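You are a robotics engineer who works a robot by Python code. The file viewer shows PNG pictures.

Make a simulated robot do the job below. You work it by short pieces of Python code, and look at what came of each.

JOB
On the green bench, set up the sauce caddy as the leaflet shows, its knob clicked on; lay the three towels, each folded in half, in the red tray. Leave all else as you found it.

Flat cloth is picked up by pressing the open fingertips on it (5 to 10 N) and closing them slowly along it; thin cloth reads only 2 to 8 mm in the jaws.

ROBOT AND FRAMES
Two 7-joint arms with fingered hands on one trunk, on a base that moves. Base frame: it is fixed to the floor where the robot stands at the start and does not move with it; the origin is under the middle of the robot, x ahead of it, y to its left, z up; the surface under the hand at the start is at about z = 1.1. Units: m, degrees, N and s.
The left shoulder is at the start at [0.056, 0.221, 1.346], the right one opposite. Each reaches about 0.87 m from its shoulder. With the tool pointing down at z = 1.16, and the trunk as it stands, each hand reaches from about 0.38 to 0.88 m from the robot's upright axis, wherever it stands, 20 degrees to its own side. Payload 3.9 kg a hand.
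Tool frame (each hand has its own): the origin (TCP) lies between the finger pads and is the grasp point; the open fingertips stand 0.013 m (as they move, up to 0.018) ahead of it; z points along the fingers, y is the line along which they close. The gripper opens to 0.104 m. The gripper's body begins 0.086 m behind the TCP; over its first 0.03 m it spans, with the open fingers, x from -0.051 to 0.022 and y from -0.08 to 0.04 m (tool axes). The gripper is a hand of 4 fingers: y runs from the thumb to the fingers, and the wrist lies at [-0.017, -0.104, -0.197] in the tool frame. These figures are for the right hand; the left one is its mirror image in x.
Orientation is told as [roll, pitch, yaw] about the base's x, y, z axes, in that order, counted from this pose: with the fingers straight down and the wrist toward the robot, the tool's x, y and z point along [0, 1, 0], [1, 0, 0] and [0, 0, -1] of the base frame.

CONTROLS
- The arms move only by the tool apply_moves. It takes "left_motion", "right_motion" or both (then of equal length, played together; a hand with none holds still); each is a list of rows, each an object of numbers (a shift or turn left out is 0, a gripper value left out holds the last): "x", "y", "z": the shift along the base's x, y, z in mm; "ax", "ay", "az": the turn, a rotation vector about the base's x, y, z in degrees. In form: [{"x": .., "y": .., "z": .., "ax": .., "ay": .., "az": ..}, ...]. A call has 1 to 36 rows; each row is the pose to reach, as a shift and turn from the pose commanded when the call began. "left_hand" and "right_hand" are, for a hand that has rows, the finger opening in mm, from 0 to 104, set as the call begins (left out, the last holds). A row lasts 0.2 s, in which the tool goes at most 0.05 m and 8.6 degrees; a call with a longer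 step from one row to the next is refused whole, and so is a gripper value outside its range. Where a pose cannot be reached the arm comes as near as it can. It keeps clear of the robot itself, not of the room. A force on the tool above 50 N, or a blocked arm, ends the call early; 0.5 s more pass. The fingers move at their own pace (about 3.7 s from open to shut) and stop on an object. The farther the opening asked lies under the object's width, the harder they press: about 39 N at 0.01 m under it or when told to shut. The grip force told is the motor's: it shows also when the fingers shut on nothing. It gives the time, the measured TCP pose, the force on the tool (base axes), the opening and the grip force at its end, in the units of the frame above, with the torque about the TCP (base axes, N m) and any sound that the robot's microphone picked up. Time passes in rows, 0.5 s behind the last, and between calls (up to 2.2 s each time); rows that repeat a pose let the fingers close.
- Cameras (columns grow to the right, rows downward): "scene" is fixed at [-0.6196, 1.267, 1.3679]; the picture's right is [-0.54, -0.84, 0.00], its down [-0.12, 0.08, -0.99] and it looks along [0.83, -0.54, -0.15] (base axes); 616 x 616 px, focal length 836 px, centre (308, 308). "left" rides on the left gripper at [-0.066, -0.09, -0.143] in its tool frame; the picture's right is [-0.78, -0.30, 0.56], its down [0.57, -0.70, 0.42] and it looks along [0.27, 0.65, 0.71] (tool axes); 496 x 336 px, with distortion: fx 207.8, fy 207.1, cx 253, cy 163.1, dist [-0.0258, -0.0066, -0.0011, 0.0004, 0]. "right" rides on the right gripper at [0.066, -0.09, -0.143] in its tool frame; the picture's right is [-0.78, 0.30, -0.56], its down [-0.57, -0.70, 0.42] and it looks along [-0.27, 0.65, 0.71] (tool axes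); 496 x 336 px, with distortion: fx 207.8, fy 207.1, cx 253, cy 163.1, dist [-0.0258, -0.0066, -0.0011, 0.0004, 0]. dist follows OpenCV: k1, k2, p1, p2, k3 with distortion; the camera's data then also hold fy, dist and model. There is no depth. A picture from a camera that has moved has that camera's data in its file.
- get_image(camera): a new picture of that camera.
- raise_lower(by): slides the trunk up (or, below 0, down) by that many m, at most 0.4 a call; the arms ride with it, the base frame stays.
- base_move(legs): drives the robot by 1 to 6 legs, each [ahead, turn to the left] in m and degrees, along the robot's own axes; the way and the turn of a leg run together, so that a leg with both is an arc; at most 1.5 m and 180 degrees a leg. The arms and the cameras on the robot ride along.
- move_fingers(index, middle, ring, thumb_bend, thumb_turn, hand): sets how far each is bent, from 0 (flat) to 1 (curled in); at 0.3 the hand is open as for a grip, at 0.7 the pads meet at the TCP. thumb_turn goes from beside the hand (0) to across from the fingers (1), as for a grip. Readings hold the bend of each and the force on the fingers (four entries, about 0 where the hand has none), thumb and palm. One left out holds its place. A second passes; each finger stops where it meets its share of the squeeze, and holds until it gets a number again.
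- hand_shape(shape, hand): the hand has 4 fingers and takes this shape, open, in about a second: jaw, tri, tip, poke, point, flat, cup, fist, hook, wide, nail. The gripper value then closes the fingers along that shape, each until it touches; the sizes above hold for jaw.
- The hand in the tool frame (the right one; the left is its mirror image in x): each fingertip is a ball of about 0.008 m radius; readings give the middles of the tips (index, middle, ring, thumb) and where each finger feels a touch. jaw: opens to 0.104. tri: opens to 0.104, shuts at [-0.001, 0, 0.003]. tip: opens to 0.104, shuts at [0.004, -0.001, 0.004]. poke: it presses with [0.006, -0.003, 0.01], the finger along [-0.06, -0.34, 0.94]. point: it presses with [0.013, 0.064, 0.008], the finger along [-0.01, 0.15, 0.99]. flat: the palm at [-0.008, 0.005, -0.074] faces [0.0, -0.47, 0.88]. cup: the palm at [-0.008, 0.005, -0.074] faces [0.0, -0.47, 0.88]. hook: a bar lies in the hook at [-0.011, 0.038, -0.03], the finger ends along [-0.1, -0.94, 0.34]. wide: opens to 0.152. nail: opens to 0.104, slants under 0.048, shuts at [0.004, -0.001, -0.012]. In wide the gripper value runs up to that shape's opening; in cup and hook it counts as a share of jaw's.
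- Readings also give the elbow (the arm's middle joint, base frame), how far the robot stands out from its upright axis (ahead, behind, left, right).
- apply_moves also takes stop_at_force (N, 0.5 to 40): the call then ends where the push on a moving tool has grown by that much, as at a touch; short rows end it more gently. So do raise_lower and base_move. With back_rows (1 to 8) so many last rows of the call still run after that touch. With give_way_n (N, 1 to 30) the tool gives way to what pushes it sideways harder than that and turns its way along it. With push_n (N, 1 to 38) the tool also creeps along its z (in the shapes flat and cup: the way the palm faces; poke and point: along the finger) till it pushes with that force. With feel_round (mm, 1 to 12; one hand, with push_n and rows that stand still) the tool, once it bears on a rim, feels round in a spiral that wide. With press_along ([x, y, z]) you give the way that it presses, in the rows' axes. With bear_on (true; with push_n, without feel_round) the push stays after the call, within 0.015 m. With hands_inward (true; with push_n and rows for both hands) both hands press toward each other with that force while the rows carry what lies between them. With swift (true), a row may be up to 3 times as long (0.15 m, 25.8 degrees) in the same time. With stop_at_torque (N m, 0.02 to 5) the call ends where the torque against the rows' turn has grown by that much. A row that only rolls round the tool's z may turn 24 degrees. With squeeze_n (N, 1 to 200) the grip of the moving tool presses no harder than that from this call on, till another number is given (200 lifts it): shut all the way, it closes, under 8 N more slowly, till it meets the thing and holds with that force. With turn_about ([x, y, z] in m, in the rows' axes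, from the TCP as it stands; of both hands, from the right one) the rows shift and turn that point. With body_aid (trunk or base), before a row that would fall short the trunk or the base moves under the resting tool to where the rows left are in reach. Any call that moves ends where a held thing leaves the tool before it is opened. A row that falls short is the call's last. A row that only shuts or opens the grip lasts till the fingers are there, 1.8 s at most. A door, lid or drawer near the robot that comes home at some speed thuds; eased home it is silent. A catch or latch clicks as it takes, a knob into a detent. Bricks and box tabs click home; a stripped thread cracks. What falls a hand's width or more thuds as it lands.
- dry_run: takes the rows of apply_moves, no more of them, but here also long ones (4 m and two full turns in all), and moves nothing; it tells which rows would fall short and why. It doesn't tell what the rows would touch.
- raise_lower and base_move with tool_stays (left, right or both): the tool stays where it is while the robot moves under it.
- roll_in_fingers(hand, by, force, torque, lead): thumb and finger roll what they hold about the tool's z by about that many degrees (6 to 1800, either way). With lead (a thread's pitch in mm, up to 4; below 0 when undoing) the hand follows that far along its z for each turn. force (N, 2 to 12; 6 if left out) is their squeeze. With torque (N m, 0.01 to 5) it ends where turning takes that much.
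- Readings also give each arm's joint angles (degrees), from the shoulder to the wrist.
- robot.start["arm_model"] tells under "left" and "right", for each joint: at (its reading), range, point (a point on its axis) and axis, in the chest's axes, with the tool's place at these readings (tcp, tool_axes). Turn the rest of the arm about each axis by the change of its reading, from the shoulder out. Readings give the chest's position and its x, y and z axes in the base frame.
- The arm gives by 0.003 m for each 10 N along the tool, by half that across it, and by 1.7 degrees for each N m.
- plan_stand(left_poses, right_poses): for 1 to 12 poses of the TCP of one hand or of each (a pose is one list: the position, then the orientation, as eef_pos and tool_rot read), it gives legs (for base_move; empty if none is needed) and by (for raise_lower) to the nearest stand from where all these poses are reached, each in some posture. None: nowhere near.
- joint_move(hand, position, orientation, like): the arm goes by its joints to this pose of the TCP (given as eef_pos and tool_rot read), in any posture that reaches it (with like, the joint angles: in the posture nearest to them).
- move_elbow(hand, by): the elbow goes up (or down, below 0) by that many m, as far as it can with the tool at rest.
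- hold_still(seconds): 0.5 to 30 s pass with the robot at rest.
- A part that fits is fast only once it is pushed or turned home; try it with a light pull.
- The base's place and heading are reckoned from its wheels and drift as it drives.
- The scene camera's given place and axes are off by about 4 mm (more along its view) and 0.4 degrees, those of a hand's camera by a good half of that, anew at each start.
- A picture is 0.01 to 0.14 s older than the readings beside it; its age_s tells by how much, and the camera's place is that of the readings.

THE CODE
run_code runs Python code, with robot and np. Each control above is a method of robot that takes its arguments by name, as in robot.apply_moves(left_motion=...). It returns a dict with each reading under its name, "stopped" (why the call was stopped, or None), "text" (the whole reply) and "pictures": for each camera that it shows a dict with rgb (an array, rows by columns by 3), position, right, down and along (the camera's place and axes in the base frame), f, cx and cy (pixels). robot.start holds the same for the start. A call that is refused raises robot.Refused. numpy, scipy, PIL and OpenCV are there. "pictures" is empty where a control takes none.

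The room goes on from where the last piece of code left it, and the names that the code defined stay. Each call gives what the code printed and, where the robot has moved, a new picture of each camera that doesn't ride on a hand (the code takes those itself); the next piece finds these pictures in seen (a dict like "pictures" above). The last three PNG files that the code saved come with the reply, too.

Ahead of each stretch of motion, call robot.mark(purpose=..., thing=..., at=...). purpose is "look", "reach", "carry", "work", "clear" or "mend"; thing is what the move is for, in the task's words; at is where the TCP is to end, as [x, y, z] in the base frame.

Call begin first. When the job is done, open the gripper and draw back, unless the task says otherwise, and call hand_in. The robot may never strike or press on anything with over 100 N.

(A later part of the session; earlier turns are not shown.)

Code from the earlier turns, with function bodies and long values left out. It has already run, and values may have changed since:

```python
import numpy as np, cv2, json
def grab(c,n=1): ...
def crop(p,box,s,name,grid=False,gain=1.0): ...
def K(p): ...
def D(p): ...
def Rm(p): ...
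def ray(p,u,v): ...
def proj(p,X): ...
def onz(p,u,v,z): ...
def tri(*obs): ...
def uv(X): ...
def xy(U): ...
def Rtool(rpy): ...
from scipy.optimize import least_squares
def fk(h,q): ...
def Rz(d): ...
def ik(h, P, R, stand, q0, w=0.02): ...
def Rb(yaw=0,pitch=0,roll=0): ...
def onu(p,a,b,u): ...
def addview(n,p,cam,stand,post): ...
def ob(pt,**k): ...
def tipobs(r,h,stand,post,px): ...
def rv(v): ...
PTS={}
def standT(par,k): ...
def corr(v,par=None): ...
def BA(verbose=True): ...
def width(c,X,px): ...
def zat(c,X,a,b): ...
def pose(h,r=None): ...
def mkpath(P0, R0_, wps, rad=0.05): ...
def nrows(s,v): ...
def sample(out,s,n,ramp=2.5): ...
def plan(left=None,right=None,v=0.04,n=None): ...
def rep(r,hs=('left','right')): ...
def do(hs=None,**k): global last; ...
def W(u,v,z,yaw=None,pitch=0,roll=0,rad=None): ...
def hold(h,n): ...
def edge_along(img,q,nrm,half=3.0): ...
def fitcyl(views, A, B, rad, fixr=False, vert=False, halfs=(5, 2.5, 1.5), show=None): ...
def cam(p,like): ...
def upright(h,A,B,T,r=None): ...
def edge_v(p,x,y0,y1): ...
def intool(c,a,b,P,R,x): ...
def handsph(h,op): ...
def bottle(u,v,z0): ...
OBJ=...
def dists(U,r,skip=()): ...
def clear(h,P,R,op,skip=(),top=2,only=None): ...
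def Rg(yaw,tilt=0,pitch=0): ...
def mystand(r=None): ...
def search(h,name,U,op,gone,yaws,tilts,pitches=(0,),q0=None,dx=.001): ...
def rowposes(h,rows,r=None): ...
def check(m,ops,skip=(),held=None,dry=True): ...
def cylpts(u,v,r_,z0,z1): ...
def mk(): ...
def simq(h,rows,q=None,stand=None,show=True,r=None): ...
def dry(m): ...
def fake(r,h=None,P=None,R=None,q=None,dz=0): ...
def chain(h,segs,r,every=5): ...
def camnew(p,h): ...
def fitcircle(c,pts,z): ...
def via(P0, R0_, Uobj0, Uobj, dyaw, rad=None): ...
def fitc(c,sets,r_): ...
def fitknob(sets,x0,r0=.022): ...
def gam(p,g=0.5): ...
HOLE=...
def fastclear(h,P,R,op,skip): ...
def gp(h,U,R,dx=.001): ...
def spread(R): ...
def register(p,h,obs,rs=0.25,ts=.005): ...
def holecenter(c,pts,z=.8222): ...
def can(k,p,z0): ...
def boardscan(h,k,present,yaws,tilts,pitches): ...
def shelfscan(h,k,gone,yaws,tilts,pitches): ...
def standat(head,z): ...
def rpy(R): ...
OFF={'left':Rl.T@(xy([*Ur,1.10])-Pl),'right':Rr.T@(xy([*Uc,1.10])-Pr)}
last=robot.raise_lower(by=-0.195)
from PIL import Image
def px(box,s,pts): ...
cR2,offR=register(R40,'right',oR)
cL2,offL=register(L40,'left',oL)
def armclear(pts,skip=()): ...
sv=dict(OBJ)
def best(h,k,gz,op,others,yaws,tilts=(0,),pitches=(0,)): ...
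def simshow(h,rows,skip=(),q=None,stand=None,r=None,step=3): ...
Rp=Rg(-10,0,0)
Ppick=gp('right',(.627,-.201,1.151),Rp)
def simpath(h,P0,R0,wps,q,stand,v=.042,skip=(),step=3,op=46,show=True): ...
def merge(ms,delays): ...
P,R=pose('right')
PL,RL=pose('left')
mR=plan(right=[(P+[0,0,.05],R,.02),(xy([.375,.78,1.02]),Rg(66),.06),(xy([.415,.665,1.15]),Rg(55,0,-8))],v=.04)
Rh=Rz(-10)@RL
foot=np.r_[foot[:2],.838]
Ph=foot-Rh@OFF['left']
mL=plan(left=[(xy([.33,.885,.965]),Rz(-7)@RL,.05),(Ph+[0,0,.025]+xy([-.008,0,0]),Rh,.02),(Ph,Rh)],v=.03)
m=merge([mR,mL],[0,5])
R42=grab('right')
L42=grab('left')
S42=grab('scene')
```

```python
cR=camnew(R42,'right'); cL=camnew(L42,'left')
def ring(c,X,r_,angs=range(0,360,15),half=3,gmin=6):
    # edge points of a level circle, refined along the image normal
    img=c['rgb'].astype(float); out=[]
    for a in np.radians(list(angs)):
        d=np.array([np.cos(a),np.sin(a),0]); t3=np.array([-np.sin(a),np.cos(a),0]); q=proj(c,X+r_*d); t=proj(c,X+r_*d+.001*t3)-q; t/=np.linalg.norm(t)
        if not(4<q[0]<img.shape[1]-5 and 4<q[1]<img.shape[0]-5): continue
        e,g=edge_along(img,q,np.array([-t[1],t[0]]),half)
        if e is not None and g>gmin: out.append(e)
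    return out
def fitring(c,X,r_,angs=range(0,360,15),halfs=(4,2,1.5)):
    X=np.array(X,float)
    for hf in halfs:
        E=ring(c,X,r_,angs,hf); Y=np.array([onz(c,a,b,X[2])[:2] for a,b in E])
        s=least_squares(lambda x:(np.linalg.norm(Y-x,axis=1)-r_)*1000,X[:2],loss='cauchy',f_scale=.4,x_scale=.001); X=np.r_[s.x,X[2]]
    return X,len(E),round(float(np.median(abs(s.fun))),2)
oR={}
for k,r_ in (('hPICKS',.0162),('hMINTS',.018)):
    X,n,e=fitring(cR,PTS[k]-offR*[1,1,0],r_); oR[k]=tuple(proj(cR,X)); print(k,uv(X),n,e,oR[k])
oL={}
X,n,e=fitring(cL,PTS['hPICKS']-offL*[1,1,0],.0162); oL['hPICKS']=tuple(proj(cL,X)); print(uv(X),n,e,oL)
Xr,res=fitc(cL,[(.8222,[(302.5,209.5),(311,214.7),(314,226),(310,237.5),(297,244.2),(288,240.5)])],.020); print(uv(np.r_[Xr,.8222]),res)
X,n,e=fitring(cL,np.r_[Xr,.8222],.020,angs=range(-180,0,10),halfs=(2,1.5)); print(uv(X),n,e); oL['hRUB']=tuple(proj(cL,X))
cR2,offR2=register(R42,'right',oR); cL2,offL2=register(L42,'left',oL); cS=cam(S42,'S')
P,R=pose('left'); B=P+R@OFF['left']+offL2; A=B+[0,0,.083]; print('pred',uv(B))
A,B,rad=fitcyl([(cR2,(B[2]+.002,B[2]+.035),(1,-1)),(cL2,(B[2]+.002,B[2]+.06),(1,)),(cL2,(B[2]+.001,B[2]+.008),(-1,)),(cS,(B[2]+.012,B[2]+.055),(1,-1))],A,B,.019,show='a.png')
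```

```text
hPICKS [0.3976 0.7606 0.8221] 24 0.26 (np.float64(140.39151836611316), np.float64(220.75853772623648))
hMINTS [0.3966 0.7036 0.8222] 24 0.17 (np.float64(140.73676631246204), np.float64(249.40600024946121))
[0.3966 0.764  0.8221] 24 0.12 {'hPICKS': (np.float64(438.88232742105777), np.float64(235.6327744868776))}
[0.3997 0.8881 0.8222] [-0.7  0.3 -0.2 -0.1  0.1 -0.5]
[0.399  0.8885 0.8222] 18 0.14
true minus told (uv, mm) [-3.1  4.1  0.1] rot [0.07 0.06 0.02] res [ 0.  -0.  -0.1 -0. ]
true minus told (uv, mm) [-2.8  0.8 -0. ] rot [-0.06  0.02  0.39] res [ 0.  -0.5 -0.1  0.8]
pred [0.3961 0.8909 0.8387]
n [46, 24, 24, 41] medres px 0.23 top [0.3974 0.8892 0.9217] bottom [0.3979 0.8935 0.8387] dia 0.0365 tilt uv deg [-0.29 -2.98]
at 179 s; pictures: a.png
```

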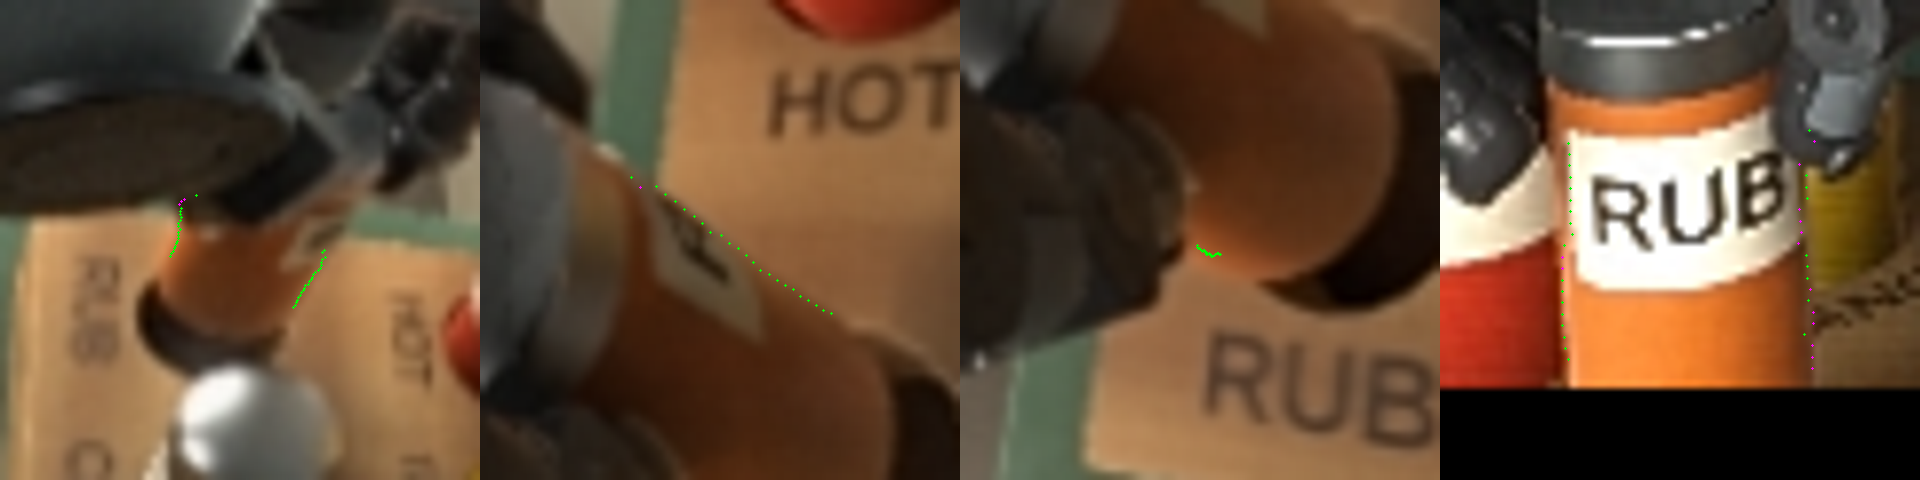

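```python
B0=P+R@OFF['left']+offL2
A,B,rad=fitcyl([(cR2,(B0[2]+.002,B0[2]+.016),(1,-1)),(cL2,(B0[2]+.002,B0[2]+.055),(1,)),(cL2,(B0[2]+.001,B0[2]+.005),(-1,)),(cS,(B0[2]+.008,B0[2]+.024),(1,-1)),(cS,(B0[2]+.057,B0[2]+.066),(-1,))],B0+[0,0,.083],B0,.0187,fixr=True,halfs=(2.5,1.5,1.5),show='a.png')
X,n,e=fitring(cL2,B0,.0187,angs=range(-170,-20,8),halfs=(2,1.5)); print('foot by left cam',uv(X),n,e)
X,n,e=fitring(cR2,B0,.0187,angs=range(-170,-20,8),halfs=(2,1.5)); print('foot by right cam',uv(X),n,e)
def overlay(c,circles,box,s,name,gain=1.3):
    im=np.array(Image.fromarray(np.clip(c['rgb']*gain,0,255).astype(np.uint8)).crop(box).resize((int((box[2]-box[0])*s),int((box[3]-box[1])*s)),Image.BICUBIC))
    for X,r_,col in circles:
        for a in np.radians(np.arange(0,360,6)):
            q=(proj(c,np.array(X)+r_*np.array([np.cos(a),np.sin(a),0]))+.5-box[:2])*s; cv2.circle(im,(int(q[0]),int(q[1])),1,col,-1)
    Image.fromarray(im).save(name)
overlay(cL2,[(B,.0187,(0,255,0)),(A,.0187,(0,255,255)),(PTS['hRUB'],.02,(255,0,255))],(220,165,330,260),8,'b.png')
overlay(cS,[(B,.0187,(0,255,0)),(A,.0187,(0,255,255)),(PTS['hRUB'],.02,(255,0,255))],(100,540,215,616),8,'c.png')
```

```text
n [48, 24, 24, 24, 24] medres px 0.31 top [0.3974 0.8943 0.9217] bottom [0.3981 0.8906 0.8387] dia 0.0374 tilt uv deg [-0.48  2.56]
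foot by left cam [0.3965 0.8921 0.8387] 19 0.16
foot by right cam [0.3971 0.8925 0.8387] 19 0.24
at 179 s; pictures: b.png, c.png
```

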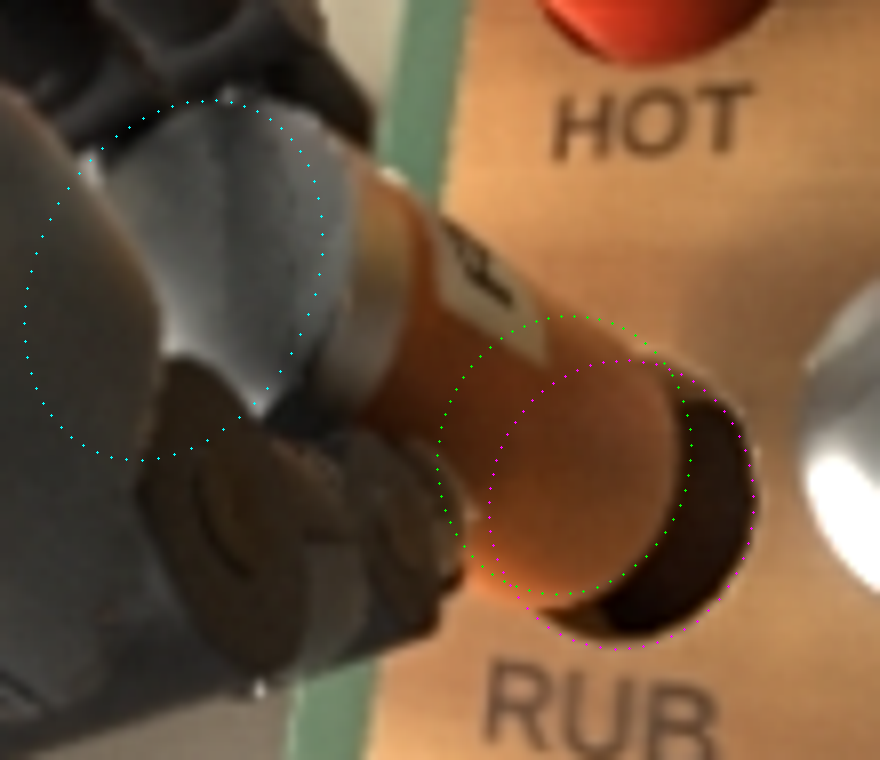

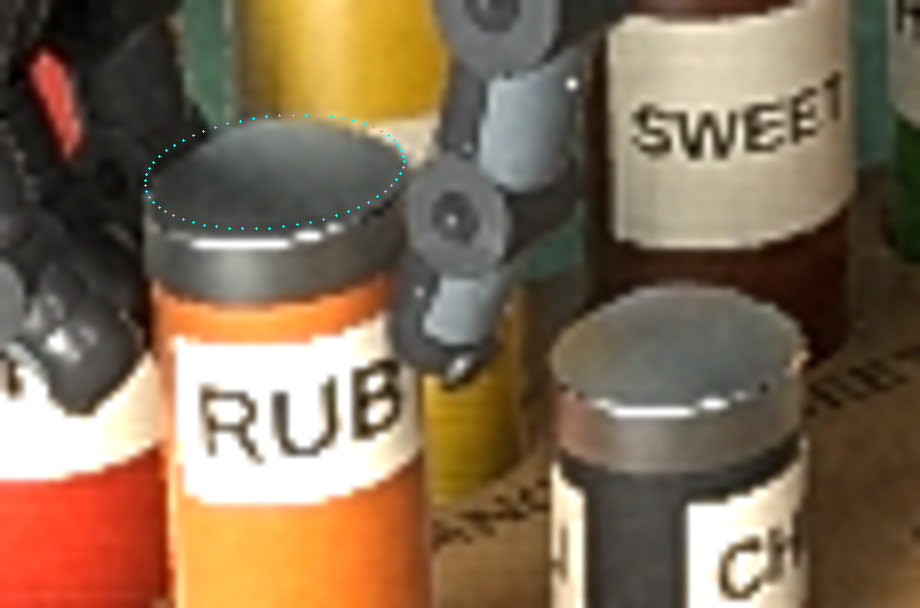

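```python
B=xy([.3970,.8915,.8387]); A=xy([.3973,.8942,.9217])
Pn,Rn=upright('left',A,B,PTS['hRUB']); print(uv(Pn),rpy(Rn))
m=plan(left=[(Pn+[0,0,.829],Rn,.002),(Pn+[0,0,.786],Rn)],v=.005)
print(clear('left',Pn+[0,0,.793]+offL2,Rn,47,('rub',),top=3))
robot.mark(purpose='carry',thing='RUB shaker',at=(Pn+[0,0,.793]).tolist())
do(**m,stop_at_force=4)
print('foot z',pose('left')[0][2]-Pn[2])
R43=grab('right'); L43=grab('left')
crop(R43,(100,110,330,336),4,'a.png',gain=1.2); crop(L43,(200,100,420,336),4,'b.png',gain=1.3)
```

```text
[0.3974 0.8846 0.0658] [1.67, -1.27, 39.48]
[(16.8, 'hot', 'index'), (19.5, 'chili', 'thumb'), (26.1, 'board', 'thumb')]
t 182.3 stopped: stopped in row 13 (left hand): the force on the tool changed by as much as was asked; the commanded pose now lies on the row's line, as far along as the tool got
left joints allow a turn about the tool's z of: [50.0, -70.0]
stopped in row 13 (left hand): the force on the tool changed by as much as was asked; the commanded pose now lies on the row's line, as far along as the tool got
left uv [0.3967 0.8842 0.8582] rot [1.6, -1.2, 39.4] F [0.8, -0.3, -0.8] T [0.06, -0.01, 0.04] gap 0.03 grip 13.4 ff [6.5, 6.3, 0.1, 0.0, 11.6, 0.0]
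   q [41.0, 12.8, -40.0, 61.2, 19.5, -50.6, 24.5] elbow [-0.01  0.68  1.08] tips [[-0.0089, 0.0227, 0.004], [0.0117, 0.0235, 0.0039], [0.0307, 0.0174, 0.0002], [0.0006, -0.0241, 0.0021]]
chest [-0.0488, 0.3027, 1.2841]
foot z 0.7924092768617508
at 182 s; pictures: scene, a.png, b.png
```

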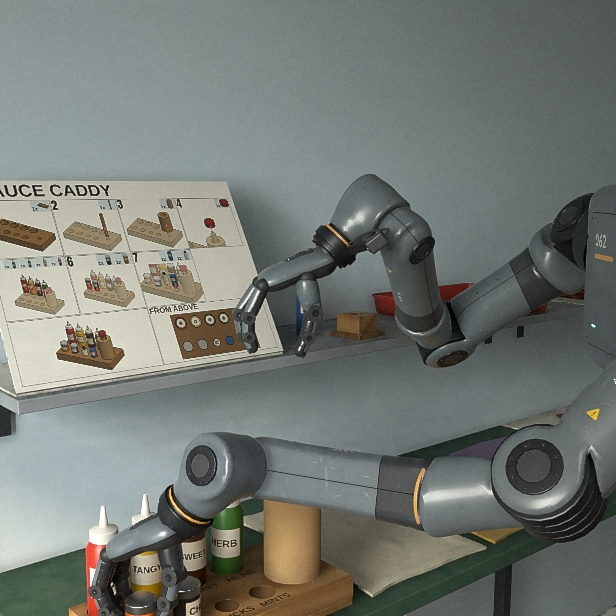

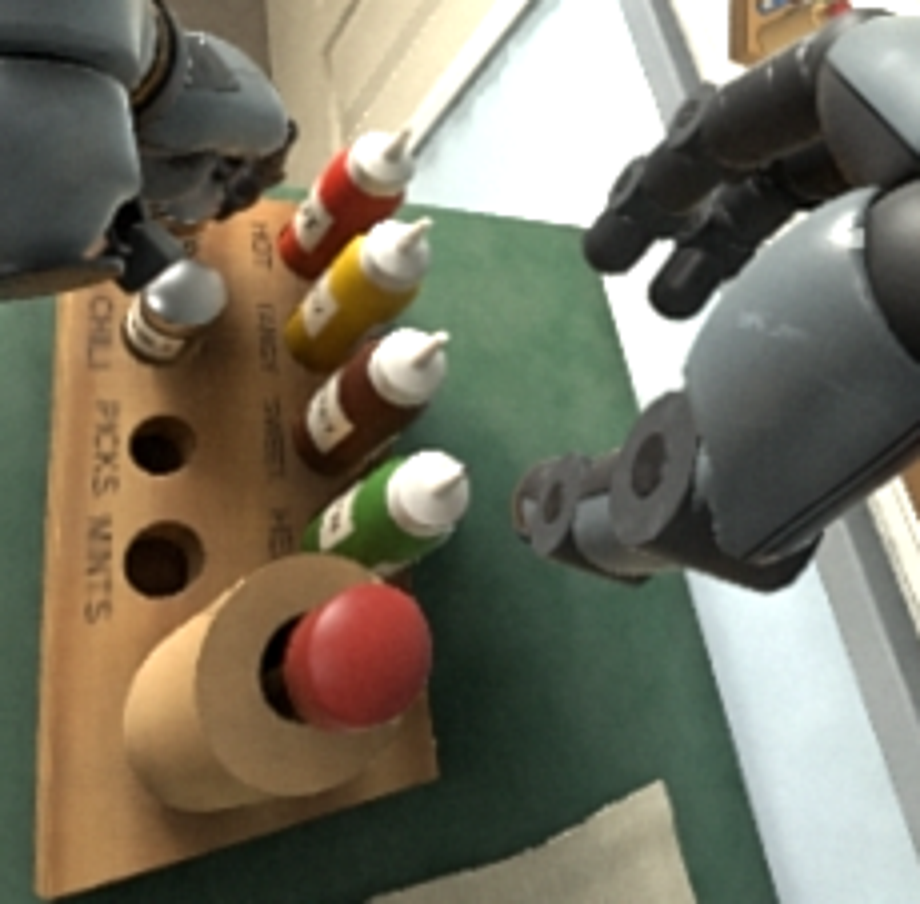

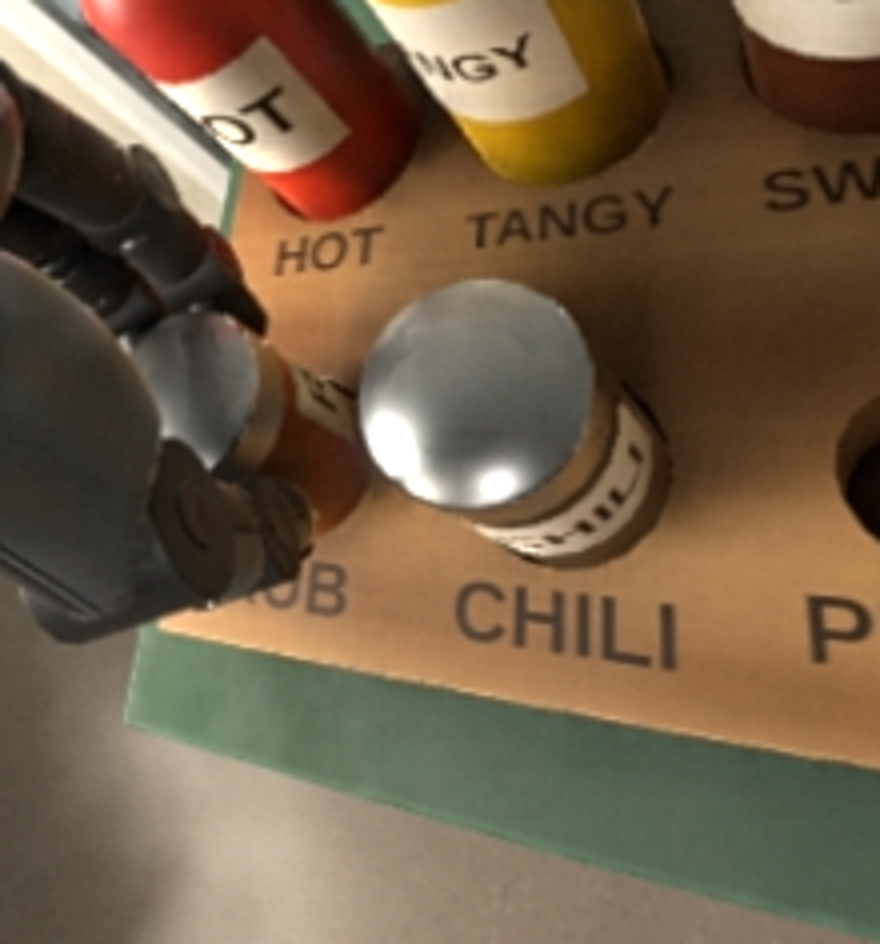

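```python
OBJ['rub']=can('rub',HOLE['rub'],.792)
P,R=pose('left')
m=plan(left=[(P+[0,0,.05],R,.02),(xy([.35,.885,1.0]),Rg(28),.06),(xy([.30,.86,1.15]),Rg(22,0,-6))],v=.04)
check(m,{'left':46},dry=False); simshow('left',m['left_motion'])
Pe,Re=rowposes('left',m['left_motion'])[-1]; c=np.r_[last['robot x, y, heading'][:2],0]
for d in (-6,-12,-15):
    print(d,[ (uv(c+Rz(d)@(P_-c)).round(3),fastclear(h,c+Rz(d)@(P_-c),Rz(d)@R_,46,())) for h,(P_,R_) in (('left',(Pe,Re)),('right',pose('right')))])
```

```text
left 10 rows; clearance [(0, 2.9, 'rub', 'middle'), (1, 9.5, 'rub', 'middle')]
hand-hand min 0.104
    (0, [41, 13, -39, 62, 19, -52, 24], np.float64(0.0), [-0.01, 0.68, 1.08], (152, 'chili'), [0.397, 0.884, 0.866])
    (3, [39, 17, -29, 82, 23, -70, 17], np.float64(0.0), [-0.04, 0.7, 1.08], (223, 'shelf'), [0.367, 0.885, 0.967])
    (6, [37, 14, -15, 100, 24, -88, 7], np.float64(0.0), [-0.04, 0.69, 1.08], (314, 'shelf'), [0.323, 0.872, 1.081])
    (9, [40, 7, -6, 107, 22, -99, 0], np.float64(0.0), [-0.01, 0.67, 1.08], (339, 'post'), [0.3, 0.86, 1.15])
    (9, [40, 7, -6, 107, 22, -99, 0], np.float64(0.0), [-0.01, 0.67, 1.08], (339, 'post'), [0.3, 0.86, 1.15])
   worst arm ((152, 'chili'), 0) max err 0.0
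-6 [(array([0.356, 0.824, 1.15 ]), (143.6, 'shelf', 'index')), (array([0.451, 0.618, 1.149]), (55.0, 'shelf', 'ring'))]
-12 [(array([0.409, 0.783, 1.15 ]), (96.2, 'shelf', 'index')), (array([0.481, 0.568, 1.149]), (34.6, 'leaflet2', 'ring'))]
-15 [(array([0.433, 0.76 , 1.15 ]), (75.7, 'shelf', 'index')), (array([0.494, 0.541, 1.15 ]), (23.3, 'leaflet4', 'ring'))]
at 182 s; pictures: none, as the robot has not moved
```

```python
robot.mark(purpose='clear',thing='RUB shaker',at=Pe.tolist())
do(**hold('left',1),left_hand=46)
do(**m)
robot.mark(purpose='reach',thing='MINTS tin and PICKS cup',at=(c+Rz(-12)@(pose('right')[0]-c)).tolist())
last=robot.base_move(legs=[[0,-12]]); rep(last); print(last['robot x, y, heading'])
R44=grab('right'); L44=grab('left'); S44=grab('scene')
Image.fromarray(R44['rgb']).resize((1240,840),Image.BICUBIC).save('a.png'); Image.fromarray(L44['rgb']).resize((1240,840),Image.BICUBIC).save('b.png')
```

```text
t 183.5 stopped: None
left joints allow a turn about the tool's z of: [50.0, -70.0]
left uv [0.3968 0.8842 0.858 ] rot [1.6, -1.3, 39.4] F [-0.1, -0.5, -0.3] T [0.07, -0.04, 0.03] gap 0.0451 grip 0.1 ff [0.1, 0.0, 0.1, 0.0, 0.1, 0.0]
   q [41.0, 12.7, -40.1, 61.2, 19.5, -50.6, 24.5] elbow [-0.01  0.68  1.08] tips [[-0.0104, 0.0305, 0.0042], [0.0108, 0.0308, 0.004], [0.0319, 0.0308, 0.0001], [0.0008, -0.0313, 0.0029]]
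chest [-0.0488, 0.3028, 1.2841]
t 186.0 stopped: None
left joints allow a turn about the tool's z of: [180.0, -60.0]
left uv [0.2995 0.8604 1.15  ] rot [0.1, -5.6, 29.5] F [0.1, -0.3, -0.5] T [0.05, -0.04, 0.03] gap 0.0456 grip 0.1 ff [0.1, 0.1, 0.1, 0.1, 0.1, 0.0]
   q [41.1, 30.3, -19.0, 110.3, 40.6, -89.3, 16.3] elbow [-0.08  0.74  1.12] tips [[-0.0104, 0.0305, 0.0042], [0.0108, 0.0308, 0.004], [0.0319, 0.0308, 0.0001], [0.0008, -0.0313, 0.0029]]
chest [-0.0489, 0.303, 1.2841]
t 187.6 stopped: None

left uv [0.4046 0.7867 1.1498] rot [0.0, -5.7, 17.5] F [0.4, -0.3, -0.6] T [0.04, -0.01, 0.02] gap 0.0456 grip 0.1 ff [0.0, 0.1, 0.0, 0.0, 0.0, 0.0]
   q [41.0, 30.3, -18.8, 110.2, 41.1, -89.1, 15.9] elbow [0.01 0.75 1.12] tips [[-0.0104, 0.0305, 0.0042], [0.0108, 0.0308, 0.004], [0.0319, 0.0308, 0.0001], [0.0008, -0.0313, 0.0029]]
right uv [0.4783 0.572  1.1494] rot [-0.2, -7.9, 50.8] F [0.2, 0.4, 0.0] T [-0.06, 0.03, 0.0] gap 0.0466 grip 0.1 ff [0.0, 0.1, 0.0, 0.0, 0.0, 0.0]
   q [37.1, 37.0, -31.6, 129.9, 23.7, -100.8, 52.0] elbow [0.43 0.2  1.12] tips [[0.01, 0.0308, 0.0038], [-0.0113, 0.0304, 0.0038], [-0.032, 0.031, 0.0], [0.0, -0.0321, 0.0032]]
chest [-0.0481, 0.302, 1.2838]
[-0.0505, 0.3059, 46.5]
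at 188 s; pictures: scene, a.png, b.png
```

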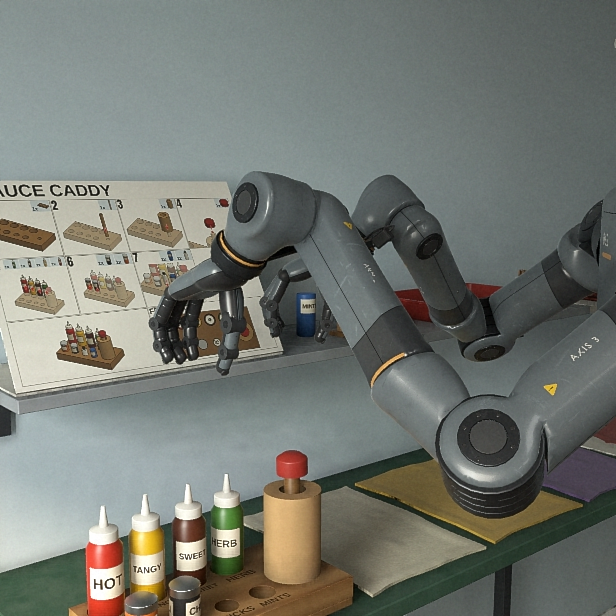

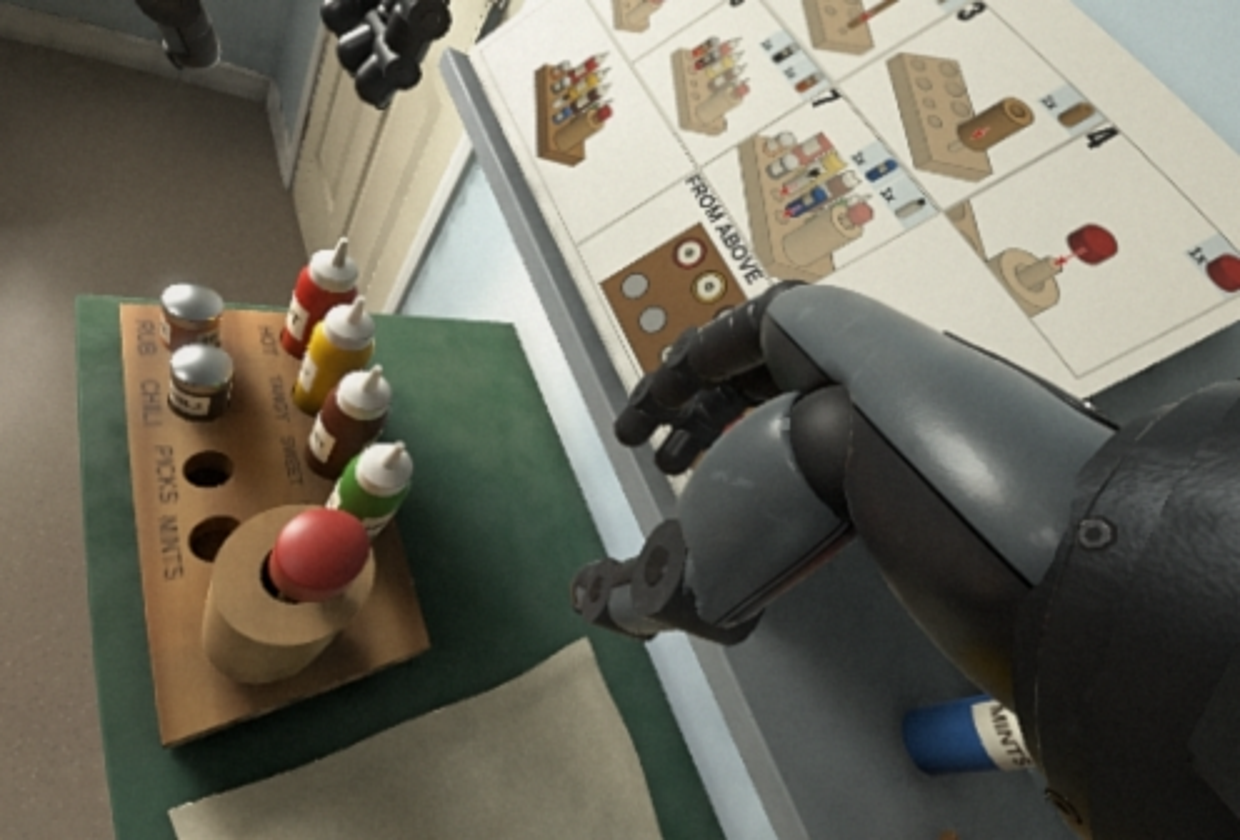

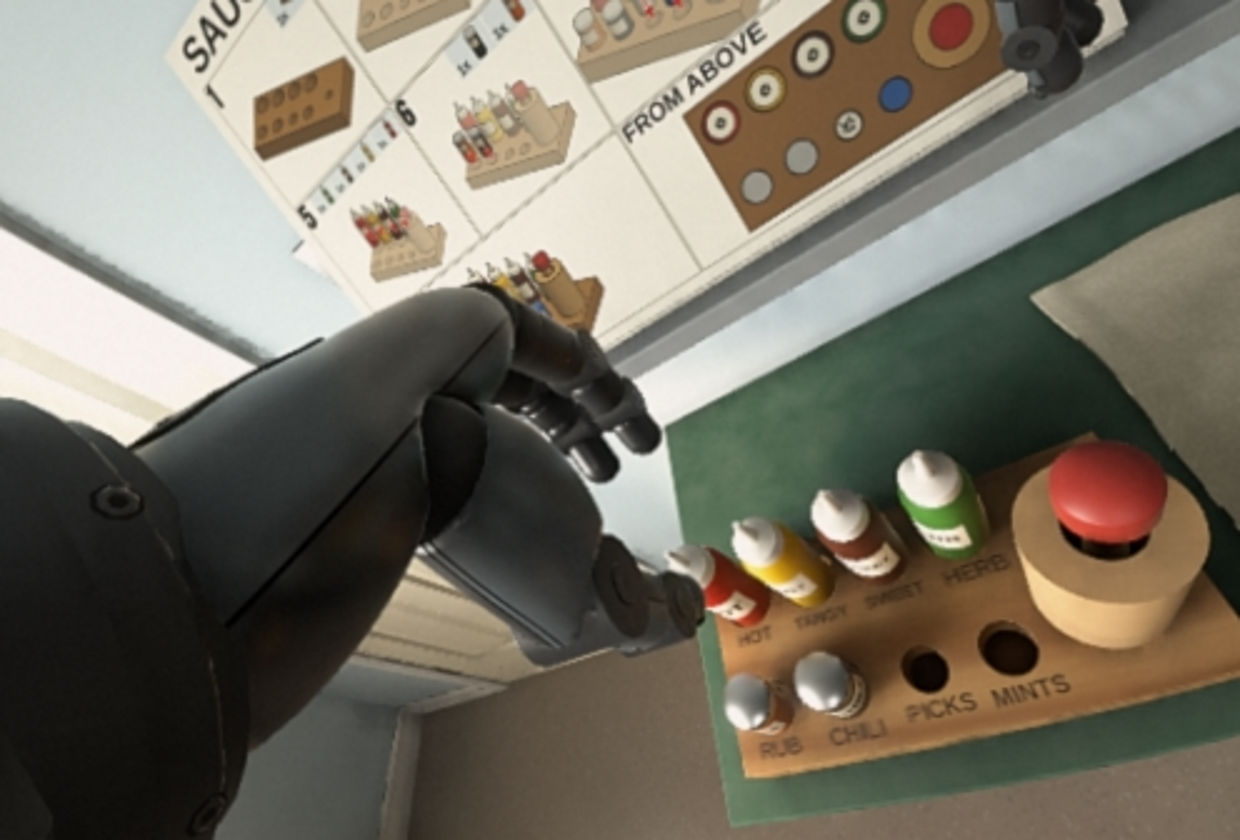

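```python
cR=camnew(R44,'right'); cL=camnew(L44,'left')
oL={}
for k,r_,p0 in (('hPICKS',.0162,(925,668)),('hMINTS',.018,(1008,648))):
    X,n,e=fitring(cL,onz(cL,p0[0]/2.5-.5,p0[1]/2.5-.5,.8222),r_,halfs=(2,1.5)); oL[k]=tuple(proj(cL,X)); print(k,uv(X),n,e)
oL['leafBR']=None; oL.pop('leafBR')
cL2,offL=register(L44,'left',oL)
X,n,e=fitring(cR,onz(cR,208/2.5-.5,468/2.5-.5,.8222),.0162,halfs=(2,1.5)); print(uv(X),n,e)
cR2,offR=register(R44,'right',{'hPICKS':tuple(proj(cR,X)),'bNR':(163/2.5-.5,745/2.5-.5),'bFR':(429/2.5-.5,647/2.5-.5)})
st=mystand()
OBJ['mints']=can('mints',HOLE['mints'],.792)
for y in (10,15,20,25,30):
    for t,p in ((0,-6),(4,-6),(0,-9)):
        Rq=Rg(y,t,p); Pq=gp('right',(*HOLE['picks'],.843),Rq); q,e,pts=ik('right',Pq,Rq,st,[41,17,-54,71,20,-52,41]); print('place',y,t,p,np.round(q),round(e,1),armclear(pts),clear('right',Pq,Rq,37,('picks',),top=3))
OBJ['mints']=sv['mints']
for y in (-10,0,10,20):
    Rq=Rg(y,-5,-6); Pq=gp('left',(.649,.413,1.162),Rq); q,e,pts=ik('left',Pq,Rq,st,last['left_joint angles']); print('Lpick',y,np.round(q),round(e,1),armclear(pts),clear('left',Pq,Rq,46,('mints',),top=2))
```

```text
hPICKS [0.398  0.7632 0.8222] 24 0.23
hMINTS [0.397  0.7064 0.8222] 24 0.15
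true minus told (uv, mm) [-3.4  1.4 -0.1] rot [0.02 0.06 0.  ] res [-0.1  0.   0.1  0. ]
[0.3965 0.761  0.8222] 24 0.46
true minus told (uv, mm) [-1.4  4.4  0.1] rot [ 0.03 -0.01  0.12] res [-0.1  0.3 -0.2 -0.1  0.2 -0.3]
place 10 0 -6 [ 47. -10. -64.  46.  -4. -81. 101.] 0.0 (82, 'post') [(11.2, 'board', 'thumb'), (11.5, 'sweet', 'middle'), (20.4, 'mints', 'ring')]
place 10 4 -6 [ 44.  -8. -62.  51.  -8. -79. 102.] 0.0 (78, 'post') [(11.2, 'sweet', 'middle'), (11.3, 'board', 'thumb'), (19.8, 'herb', 'ring')]
place 10 0 -9 [ 47. -10. -66.  46.  -6. -81. 103.] 0.0 (87, 'post') [(9.8, 'board', 'thumb'), (13.9, 'sweet', 'middle'), (20.2, 'mints', 'ring')]
place 15 0 -6 [ 45.  -7. -63.  51.  -6. -79.  97.] 0.0 (77, 'post') [(11.2, 'board', 'thumb'), (11.5, 'sweet', 'middle'), (22.0, 'chili', 'index')]
place 15 4 -6 [ 42.  -5. -62.  55.  -9. -77.  98.] 0.0 (72, 'post') [(10.7, 'sweet', 'middle'), (11.3, 'board', 'thumb'), (20.1, 'herb', 'ring')]
place 15 0 -9 [ 45.  -8. -65.  50.  -8. -79.  99.] 0.0 (82, 'post') [(9.8, 'board', 'thumb'), (13.8, 'sweet', 'middle'), (21.6, 'chili', 'index')]
place 20 0 -6 [ 44.  -5. -63.  55.  -7. -76.  92.] 0.0 (72, 'post') [(11.2, 'board', 'thumb'), (12.0, 'sweet', 'ring'), (18.9, 'chili', 'index')]
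place 20 4 -6 [ 41.  -3. -62.  58.  -9. -74.  94.] 0.0 (66, 'post') [(10.9, 'sweet', 'middle'), (11.3, 'board', 'thumb'), (21.2, 'chili', 'index')]
place 20 0 -9 [ 43.  -5. -65.  54. -10. -76.  94.] 0.0 (77, 'post') [(9.8, 'board', 'thumb'), (14.3, 'sweet', 'ring'), (18.7, 'chili', 'index')]
place 25 0 -6 [ 42.  -3. -63.  58.  -8. -74.  88.] 0.0 (66, 'post') [(8.7, 'sweet', 'ring'), (11.2, 'board', 'thumb'), (15.9, 'chili', 'index')]
place 25 4 -6 [ 39.  -2. -61.  61. -10. -71.  89.] 0.0 (60, 'post') [(8.6, 'sweet', 'ring'), (11.3, 'board', 'thumb'), (18.3, 'chili', 'index')]
place 25 0 -9 [ 41.  -3. -64.  58. -11. -73.  90.] 0.0 (70, 'post') [(9.8, 'board', 'thumb'), (11.0, 'sweet', 'ring'), (15.9, 'chili', 'index')]
place 30 0 -6 [ 41.  -1. -62.  61.  -8. -71.  83.] 0.0 (60, 'post') [(5.9, 'sweet', 'ring'), (11.2, 'board', 'thumb'), (12.9, 'chili', 'index')]
place 30 4 -6 [ 38.   0. -60.  64.  -9. -68.  84.] 0.0 (54, 'post') [(5.3, 'sweet', 'ring'), (11.3, 'board', 'thumb'), (15.3, 'chili', 'index')]
place 30 0 -9 [ 40.  -1. -64.  61. -11. -70.  86.] 0.0 (64, 'post') [(8.2, 'sweet', 'ring'), (9.8, 'board', 'thumb'), (13.1, 'chili', 'index')]
Lpick -10 [ 82. -16. -38.  51.  40. -67.  22.] 0.0 (102, 'leaflet17') [(45.3, 'holder', 'thumb'), (50.8, 'shelf', 'thumb')]
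Lpick 0 [ 83. -14. -45.  53.  37. -68.  37.] 0.0 (118, 'leaflet17') [(40.6, 'holder', 'thumb'), (50.8, 'shelf', 'thumb')]
Lpick 10 [ 83. -18. -43.  51.  27. -72.  47.] 0.0 (134, 'leaflet17') [(36.3, 'holder', 'thumb'), (50.8, 'shelf', 'thumb')]
Lpick 20 [ 85. -20. -45.  48.  23. -75.  57.] 0.0 (149, 'leaflet17') [(32.6, 'holder', 'thumb'), (50.8, 'shelf', 'thumb')]
at 188 s; pictures: none, as the robot has not moved
```

```python
Rp=Rg(-15,0,-6); Ppick=gp('right',(.629,-.2005,1.151),Rp)
Rm_=Rg(0,-5,-6); Pm=gp('left',(.651,.411,1.162),Rm_)
mR=plan(right=[(xy([.52,.475,1.215]),Rg(38,0,-14),.05),(xy([.635,.27,1.228]),Rg(22,0,-18),.1),(xy([.64,0,1.225]),Rg(5,0,-14),.1),(Ppick+[0,0,.058],Rp)],v=.042)
mL=plan(left=[(xy([.46,.62,1.22]),Rg(8,-3,-10),.08),(xy([.575,.44,1.235]),Rg(0,-5,-8),.06),(Pm+[0,0,.05],Rm_)],v=.036)
m=merge([mR,mL],[0,5])
check(m,{'right':46,'left':46})
simshow('right',m['right_motion']); simshow('left',m['left_motion'])
```

```text
left 22 rows; clearance []
right 22 rows; clearance []
hand-hand min 0.123
every row is in reach
    (0, [37, 37, -31, 131, 24, -101, 52], np.float64(0.0), [0.43, 0.19, 1.12], (46, 'trayF'), [0.481, 0.565, 1.154])
    (3, [29, 45, -13, 140, 30, -103, 48], np.float64(0.0), [0.43, 0.13, 1.12], (37, 'trayF'), [0.52, 0.479, 1.207])
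    (6, [18, 38, 9, 142, 27, -106, 31], np.float64(0.0), [0.39, 0.11, 1.08], (66, 'trayF'), [0.579, 0.369, 1.222])
    (9, [11, 36, 30, 139, 29, -105, 19], np.float64(0.0), [0.36, 0.09, 1.07], (70, 'trayF'), [0.627, 0.253, 1.227])
    (12, [7, 36, 49, 135, 35, -107, 10], np.float64(0.0), [0.35, 0.06, 1.07], (78, 'trayF'), [0.638, 0.128, 1.226])
    (15, [5, 40, 64, 124, 35, -109, 0], np.float64(0.0), [0.35, 0.04, 1.08], (81, 'trayF'), [0.638, 0.002, 1.224])
    (18, [3, 47, 74, 108, 31, -108, -6], np.float64(0.0), [0.35, 0.01, 1.11], (88, 'trayF'), [0.633, -0.124, 1.217])
    (21, [-1, 53, 79, 95, 28, -104, -8], np.float64(0.0), [0.35, -0.01, 1.13], (95, 'trayF'), [0.629, -0.199, 1.212])
    (21, [-1, 53, 79, 95, 28, -104, -8], np.float64(0.0), [0.35, -0.01, 1.13], (95, 'trayF'), [0.629, -0.199, 1.212])
   worst arm ((34, 'trayF'), 2) max err 0.0
    (0, [41, 30, -19, 110, 41, -89, 16], np.float64(0.0), [0.01, 0.75, 1.12], (295, 'shelf'), [0.405, 0.787, 1.15])
    (3, [41, 30, -19, 110, 41, -89, 16], np.float64(0.0), [0.01, 0.75, 1.12], (295, 'shelf'), [0.405, 0.787, 1.15])
    (6, [42, 29, -21, 112, 40, -90, 19], np.float64(0.0), [0.02, 0.75, 1.12], (296, 'leaflet7'), [0.413, 0.762, 1.16])
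    (9, [50, 25, -29, 115, 38, -92, 32], np.float64(0.0), [0.06, 0.74, 1.14], (291, 'leaflet10'), [0.444, 0.668, 1.199])
    (12, [62, 20, -39, 109, 39, -90, 42], np.float64(0.0), [0.11, 0.72, 1.18], (265, 'leaflet14'), [0.489, 0.575, 1.223])
    (15, [79, 16, -52, 96, 47, -80, 51], np.float64(0.0), [0.16, 0.7, 1.25], (218, 'leaflet17'), [0.546, 0.486, 1.231])
    (18, [100, 6, -68, 69, 65, -61, 52], np.float64(0.0), [0.2, 0.63, 1.34], (157, 'leaflet20'), [0.625, 0.42, 1.222])
    (21, [108, 0, -76, 56, 77, -55, 48], np.float64(0.0), [0.21, 0.58, 1.36], (138, 'leaflet21'), [0.651, 0.41, 1.215])
    (21, [108, 0, -76, 56, 77, -55, 48], np.float64(0.0), [0.21, 0.58, 1.36], (138, 'leaflet21'), [0.651, 0.41, 1.215])
   worst arm ((138, 'leaflet21'), 20) max err 0.0
at 188 s; pictures: scene
```

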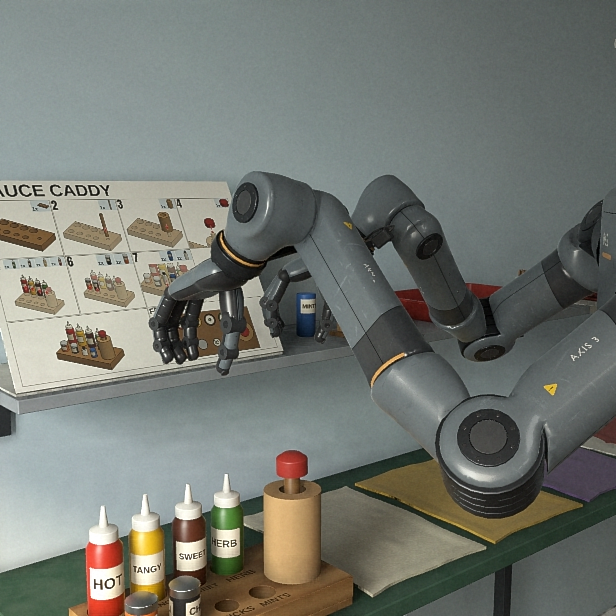

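```python
mR=plan(right=[(xy([.545,.515,1.22]),Rg(42,0,-10),.05),(xy([.65,.33,1.24]),Rg(28,0,-13),.08),(xy([.65,0,1.23]),Rg(5,0,-12),.1),(Ppick+[0,0,.058],Rp)],v=.042)
m=merge([mR,mL],[0,5])
check(m,{'right':46,'left':46})
simshow('right',m['right_motion'],step=2)
print([clear('right',P_,R_,46,top=1)[0] for P_,R_ in rowposes('right',m['right_motion'])])
```

```text
left 23 rows; clearance []
right 23 rows; clearance [(2, 22.2, 'leaflet8', 'ring')]
hand-hand min 0.122
every row is in reach
    (0, [37, 37, -30, 130, 24, -101, 51], np.float64(0.0), [0.43, 0.19, 1.12], (46, 'shelf'), [0.483, 0.568, 1.155])
    (2, [37, 41, -20, 130, 31, -102, 46], np.float64(0.0), [0.44, 0.18, 1.13], (32, 'trayF'), [0.522, 0.534, 1.196])
    (4, [33, 45, -7, 131, 36, -103, 40], np.float64(0.0), [0.44, 0.15, 1.13], (27, 'trayF'), [0.569, 0.474, 1.224])
    (6, [25, 48, 5, 132, 38, -102, 35], np.float64(0.0), [0.42, 0.11, 1.13], (36, 'trayF'), [0.609, 0.402, 1.232])
    (8, [18, 48, 18, 131, 39, -102, 29], np.float64(0.0), [0.41, 0.08, 1.12], (46, 'trayF'), [0.64, 0.326, 1.238])
    (10, [10, 48, 31, 131, 41, -104, 24], np.float64(0.0), [0.38, 0.05, 1.11], (60, 'trayF'), [0.65, 0.244, 1.237])
    (12, [4, 46, 43, 131, 42, -105, 18], np.float64(0.0), [0.36, 0.03, 1.1], (74, 'trayF'), [0.65, 0.162, 1.235])
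    (14, [2, 44, 54, 127, 42, -106, 11], np.float64(0.0), [0.34, 0.02, 1.09], (81, 'trayF'), [0.65, 0.079, 1.232])
    (16, [1, 44, 63, 121, 40, -107, 4], np.float64(0.0), [0.34, 0.02, 1.1], (86, 'trayF'), [0.647, -0.003, 1.228])
    (18, [0, 47, 70, 112, 36, -107, -1], np.float64(0.0), [0.34, 0.0, 1.11], (91, 'trayF'), [0.641, -0.085, 1.222])
    (20, [-3, 51, 76, 101, 33, -105, -4], np.float64(0.0), [0.33, -0.02, 1.13], (99, 'trayF'), [0.632, -0.167, 1.215])
    (22, [-5, 53, 78, 96, 31, -103, -5], np.float64(0.0), [0.33, -0.03, 1.14], (103, 'trayF'), [0.629, -0.199, 1.212])
    (22, [-5, 53, 78, 96, 31, -103, -5], np.float64(0.0), [0.33, -0.03, 1.14], (103, 'trayF'), [0.629, -0.199, 1.212])
   worst arm ((26, 'trayF'), 3) max err 0.0
[(35.1, 'leaflet3', 'ring'), (30.0, 'leaflet4', 'ring'), (22.2, 'leaflet8', 'ring'), (26.3, 'leaflet11', 'middle'), (38.6, 'leaflet12', 'index'), (49.7, 'mints', 'ring'), (53.1, 'mints', 'middle'), (56.9, 'mints', 'index'), (58.8, 'wall', 'ring'), (52.3, 'wall', 'ring'), (51.3, 'wall', 'ring'), (52.3, 'wall', 'ring'), (53.5, 'wall', 'ring'), (54.8, 'wall', 'ring'), (56.2, 'wall', 'ring'), (57.2, 'wall', 'middle'), (58.9, 'wall', 'middle'), (61.5, 'wall', 'middle'), (65.1, 'wall', 'middle'), (49.3, 'picks', 'ring'), (33.1, 'picks', 'ring'), (28.5, 'picks', 'thumb'), (27.0, 'picks', 'thumb')]
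at 188 s; pictures: scene
```

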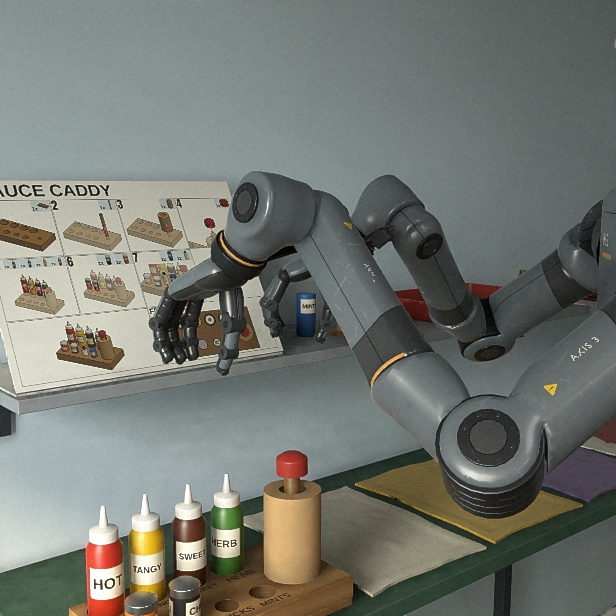

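```python
mR=plan(right=[(xy([.54,.505,1.22]),Rg(42,0,-10),.05),(xy([.65,.33,1.24]),Rg(28,0,-13),.08),(xy([.65,0,1.23]),Rg(5,0,-12),.1),(Ppick+[0,0,.058],Rp)],v=.042)
m=merge([mR,mL],[0,5])
robot.mark(purpose='reach',thing='PICKS cup and MINTS tin',at=Ppick.tolist())
do(**m,right_hand=44)
R45=grab('right'); L45=grab('left'); S45=grab('scene')
crop(R45,(100,100,330,336),4,'a.png',grid=10,gain=1.2); crop(L45,(180,100,410,336),4,'b.png',grid=10,gain=1.3); crop(S45,(260,220,420,350),6,'c.png',grid=10)
```

```text
t 192.6 stopped: None
left joints allow a turn about the tool's z of: [30.0, -10.0]
right joints allow a turn about the tool's z of: [70.0, -90.0]
left uv [0.6502 0.4113 1.2149] rot [-4.9, -6.0, 7.8] F [-0.3, -0.5, -0.2] T [0.05, -0.05, 0.05] gap 0.0456 grip 0.1 ff [0.0, 0.0, 0.0, 0.1, 0.0, 0.0]
   q [99.2, -4.5, -61.0, 53.8, 61.3, -62.8, 43.9] elbow [0.21 0.58 1.32] tips [[-0.0104, 0.0305, 0.0042], [0.0108, 0.0308, 0.004], [0.0319, 0.0308, 0.0001], [0.0008, -0.0313, 0.0029]]
right uv [ 0.6285 -0.1993  1.2118] rot [-0.1, -6.0, -7.6] F [0.2, 0.2, -0.4] T [-0.01, 0.0, -0.01] gap 0.0441 grip 0.0 ff [0.1, 0.0, 0.0, 0.0, 0.0, 0.0]
   q [-16.4, 54.0, 77.9, 97.1, 40.9, -97.9, 1.6] elbow [ 0.3  -0.05  1.14] tips [[0.009, 0.0292, 0.0046], [-0.0115, 0.0296, 0.0035], [-0.0324, 0.0296, 0.0003], [0.0001, -0.0311, 0.0031]]
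chest [-0.0488, 0.3025, 1.284]
at 193 s; pictures: scene, a.png, b.png, c.png
```

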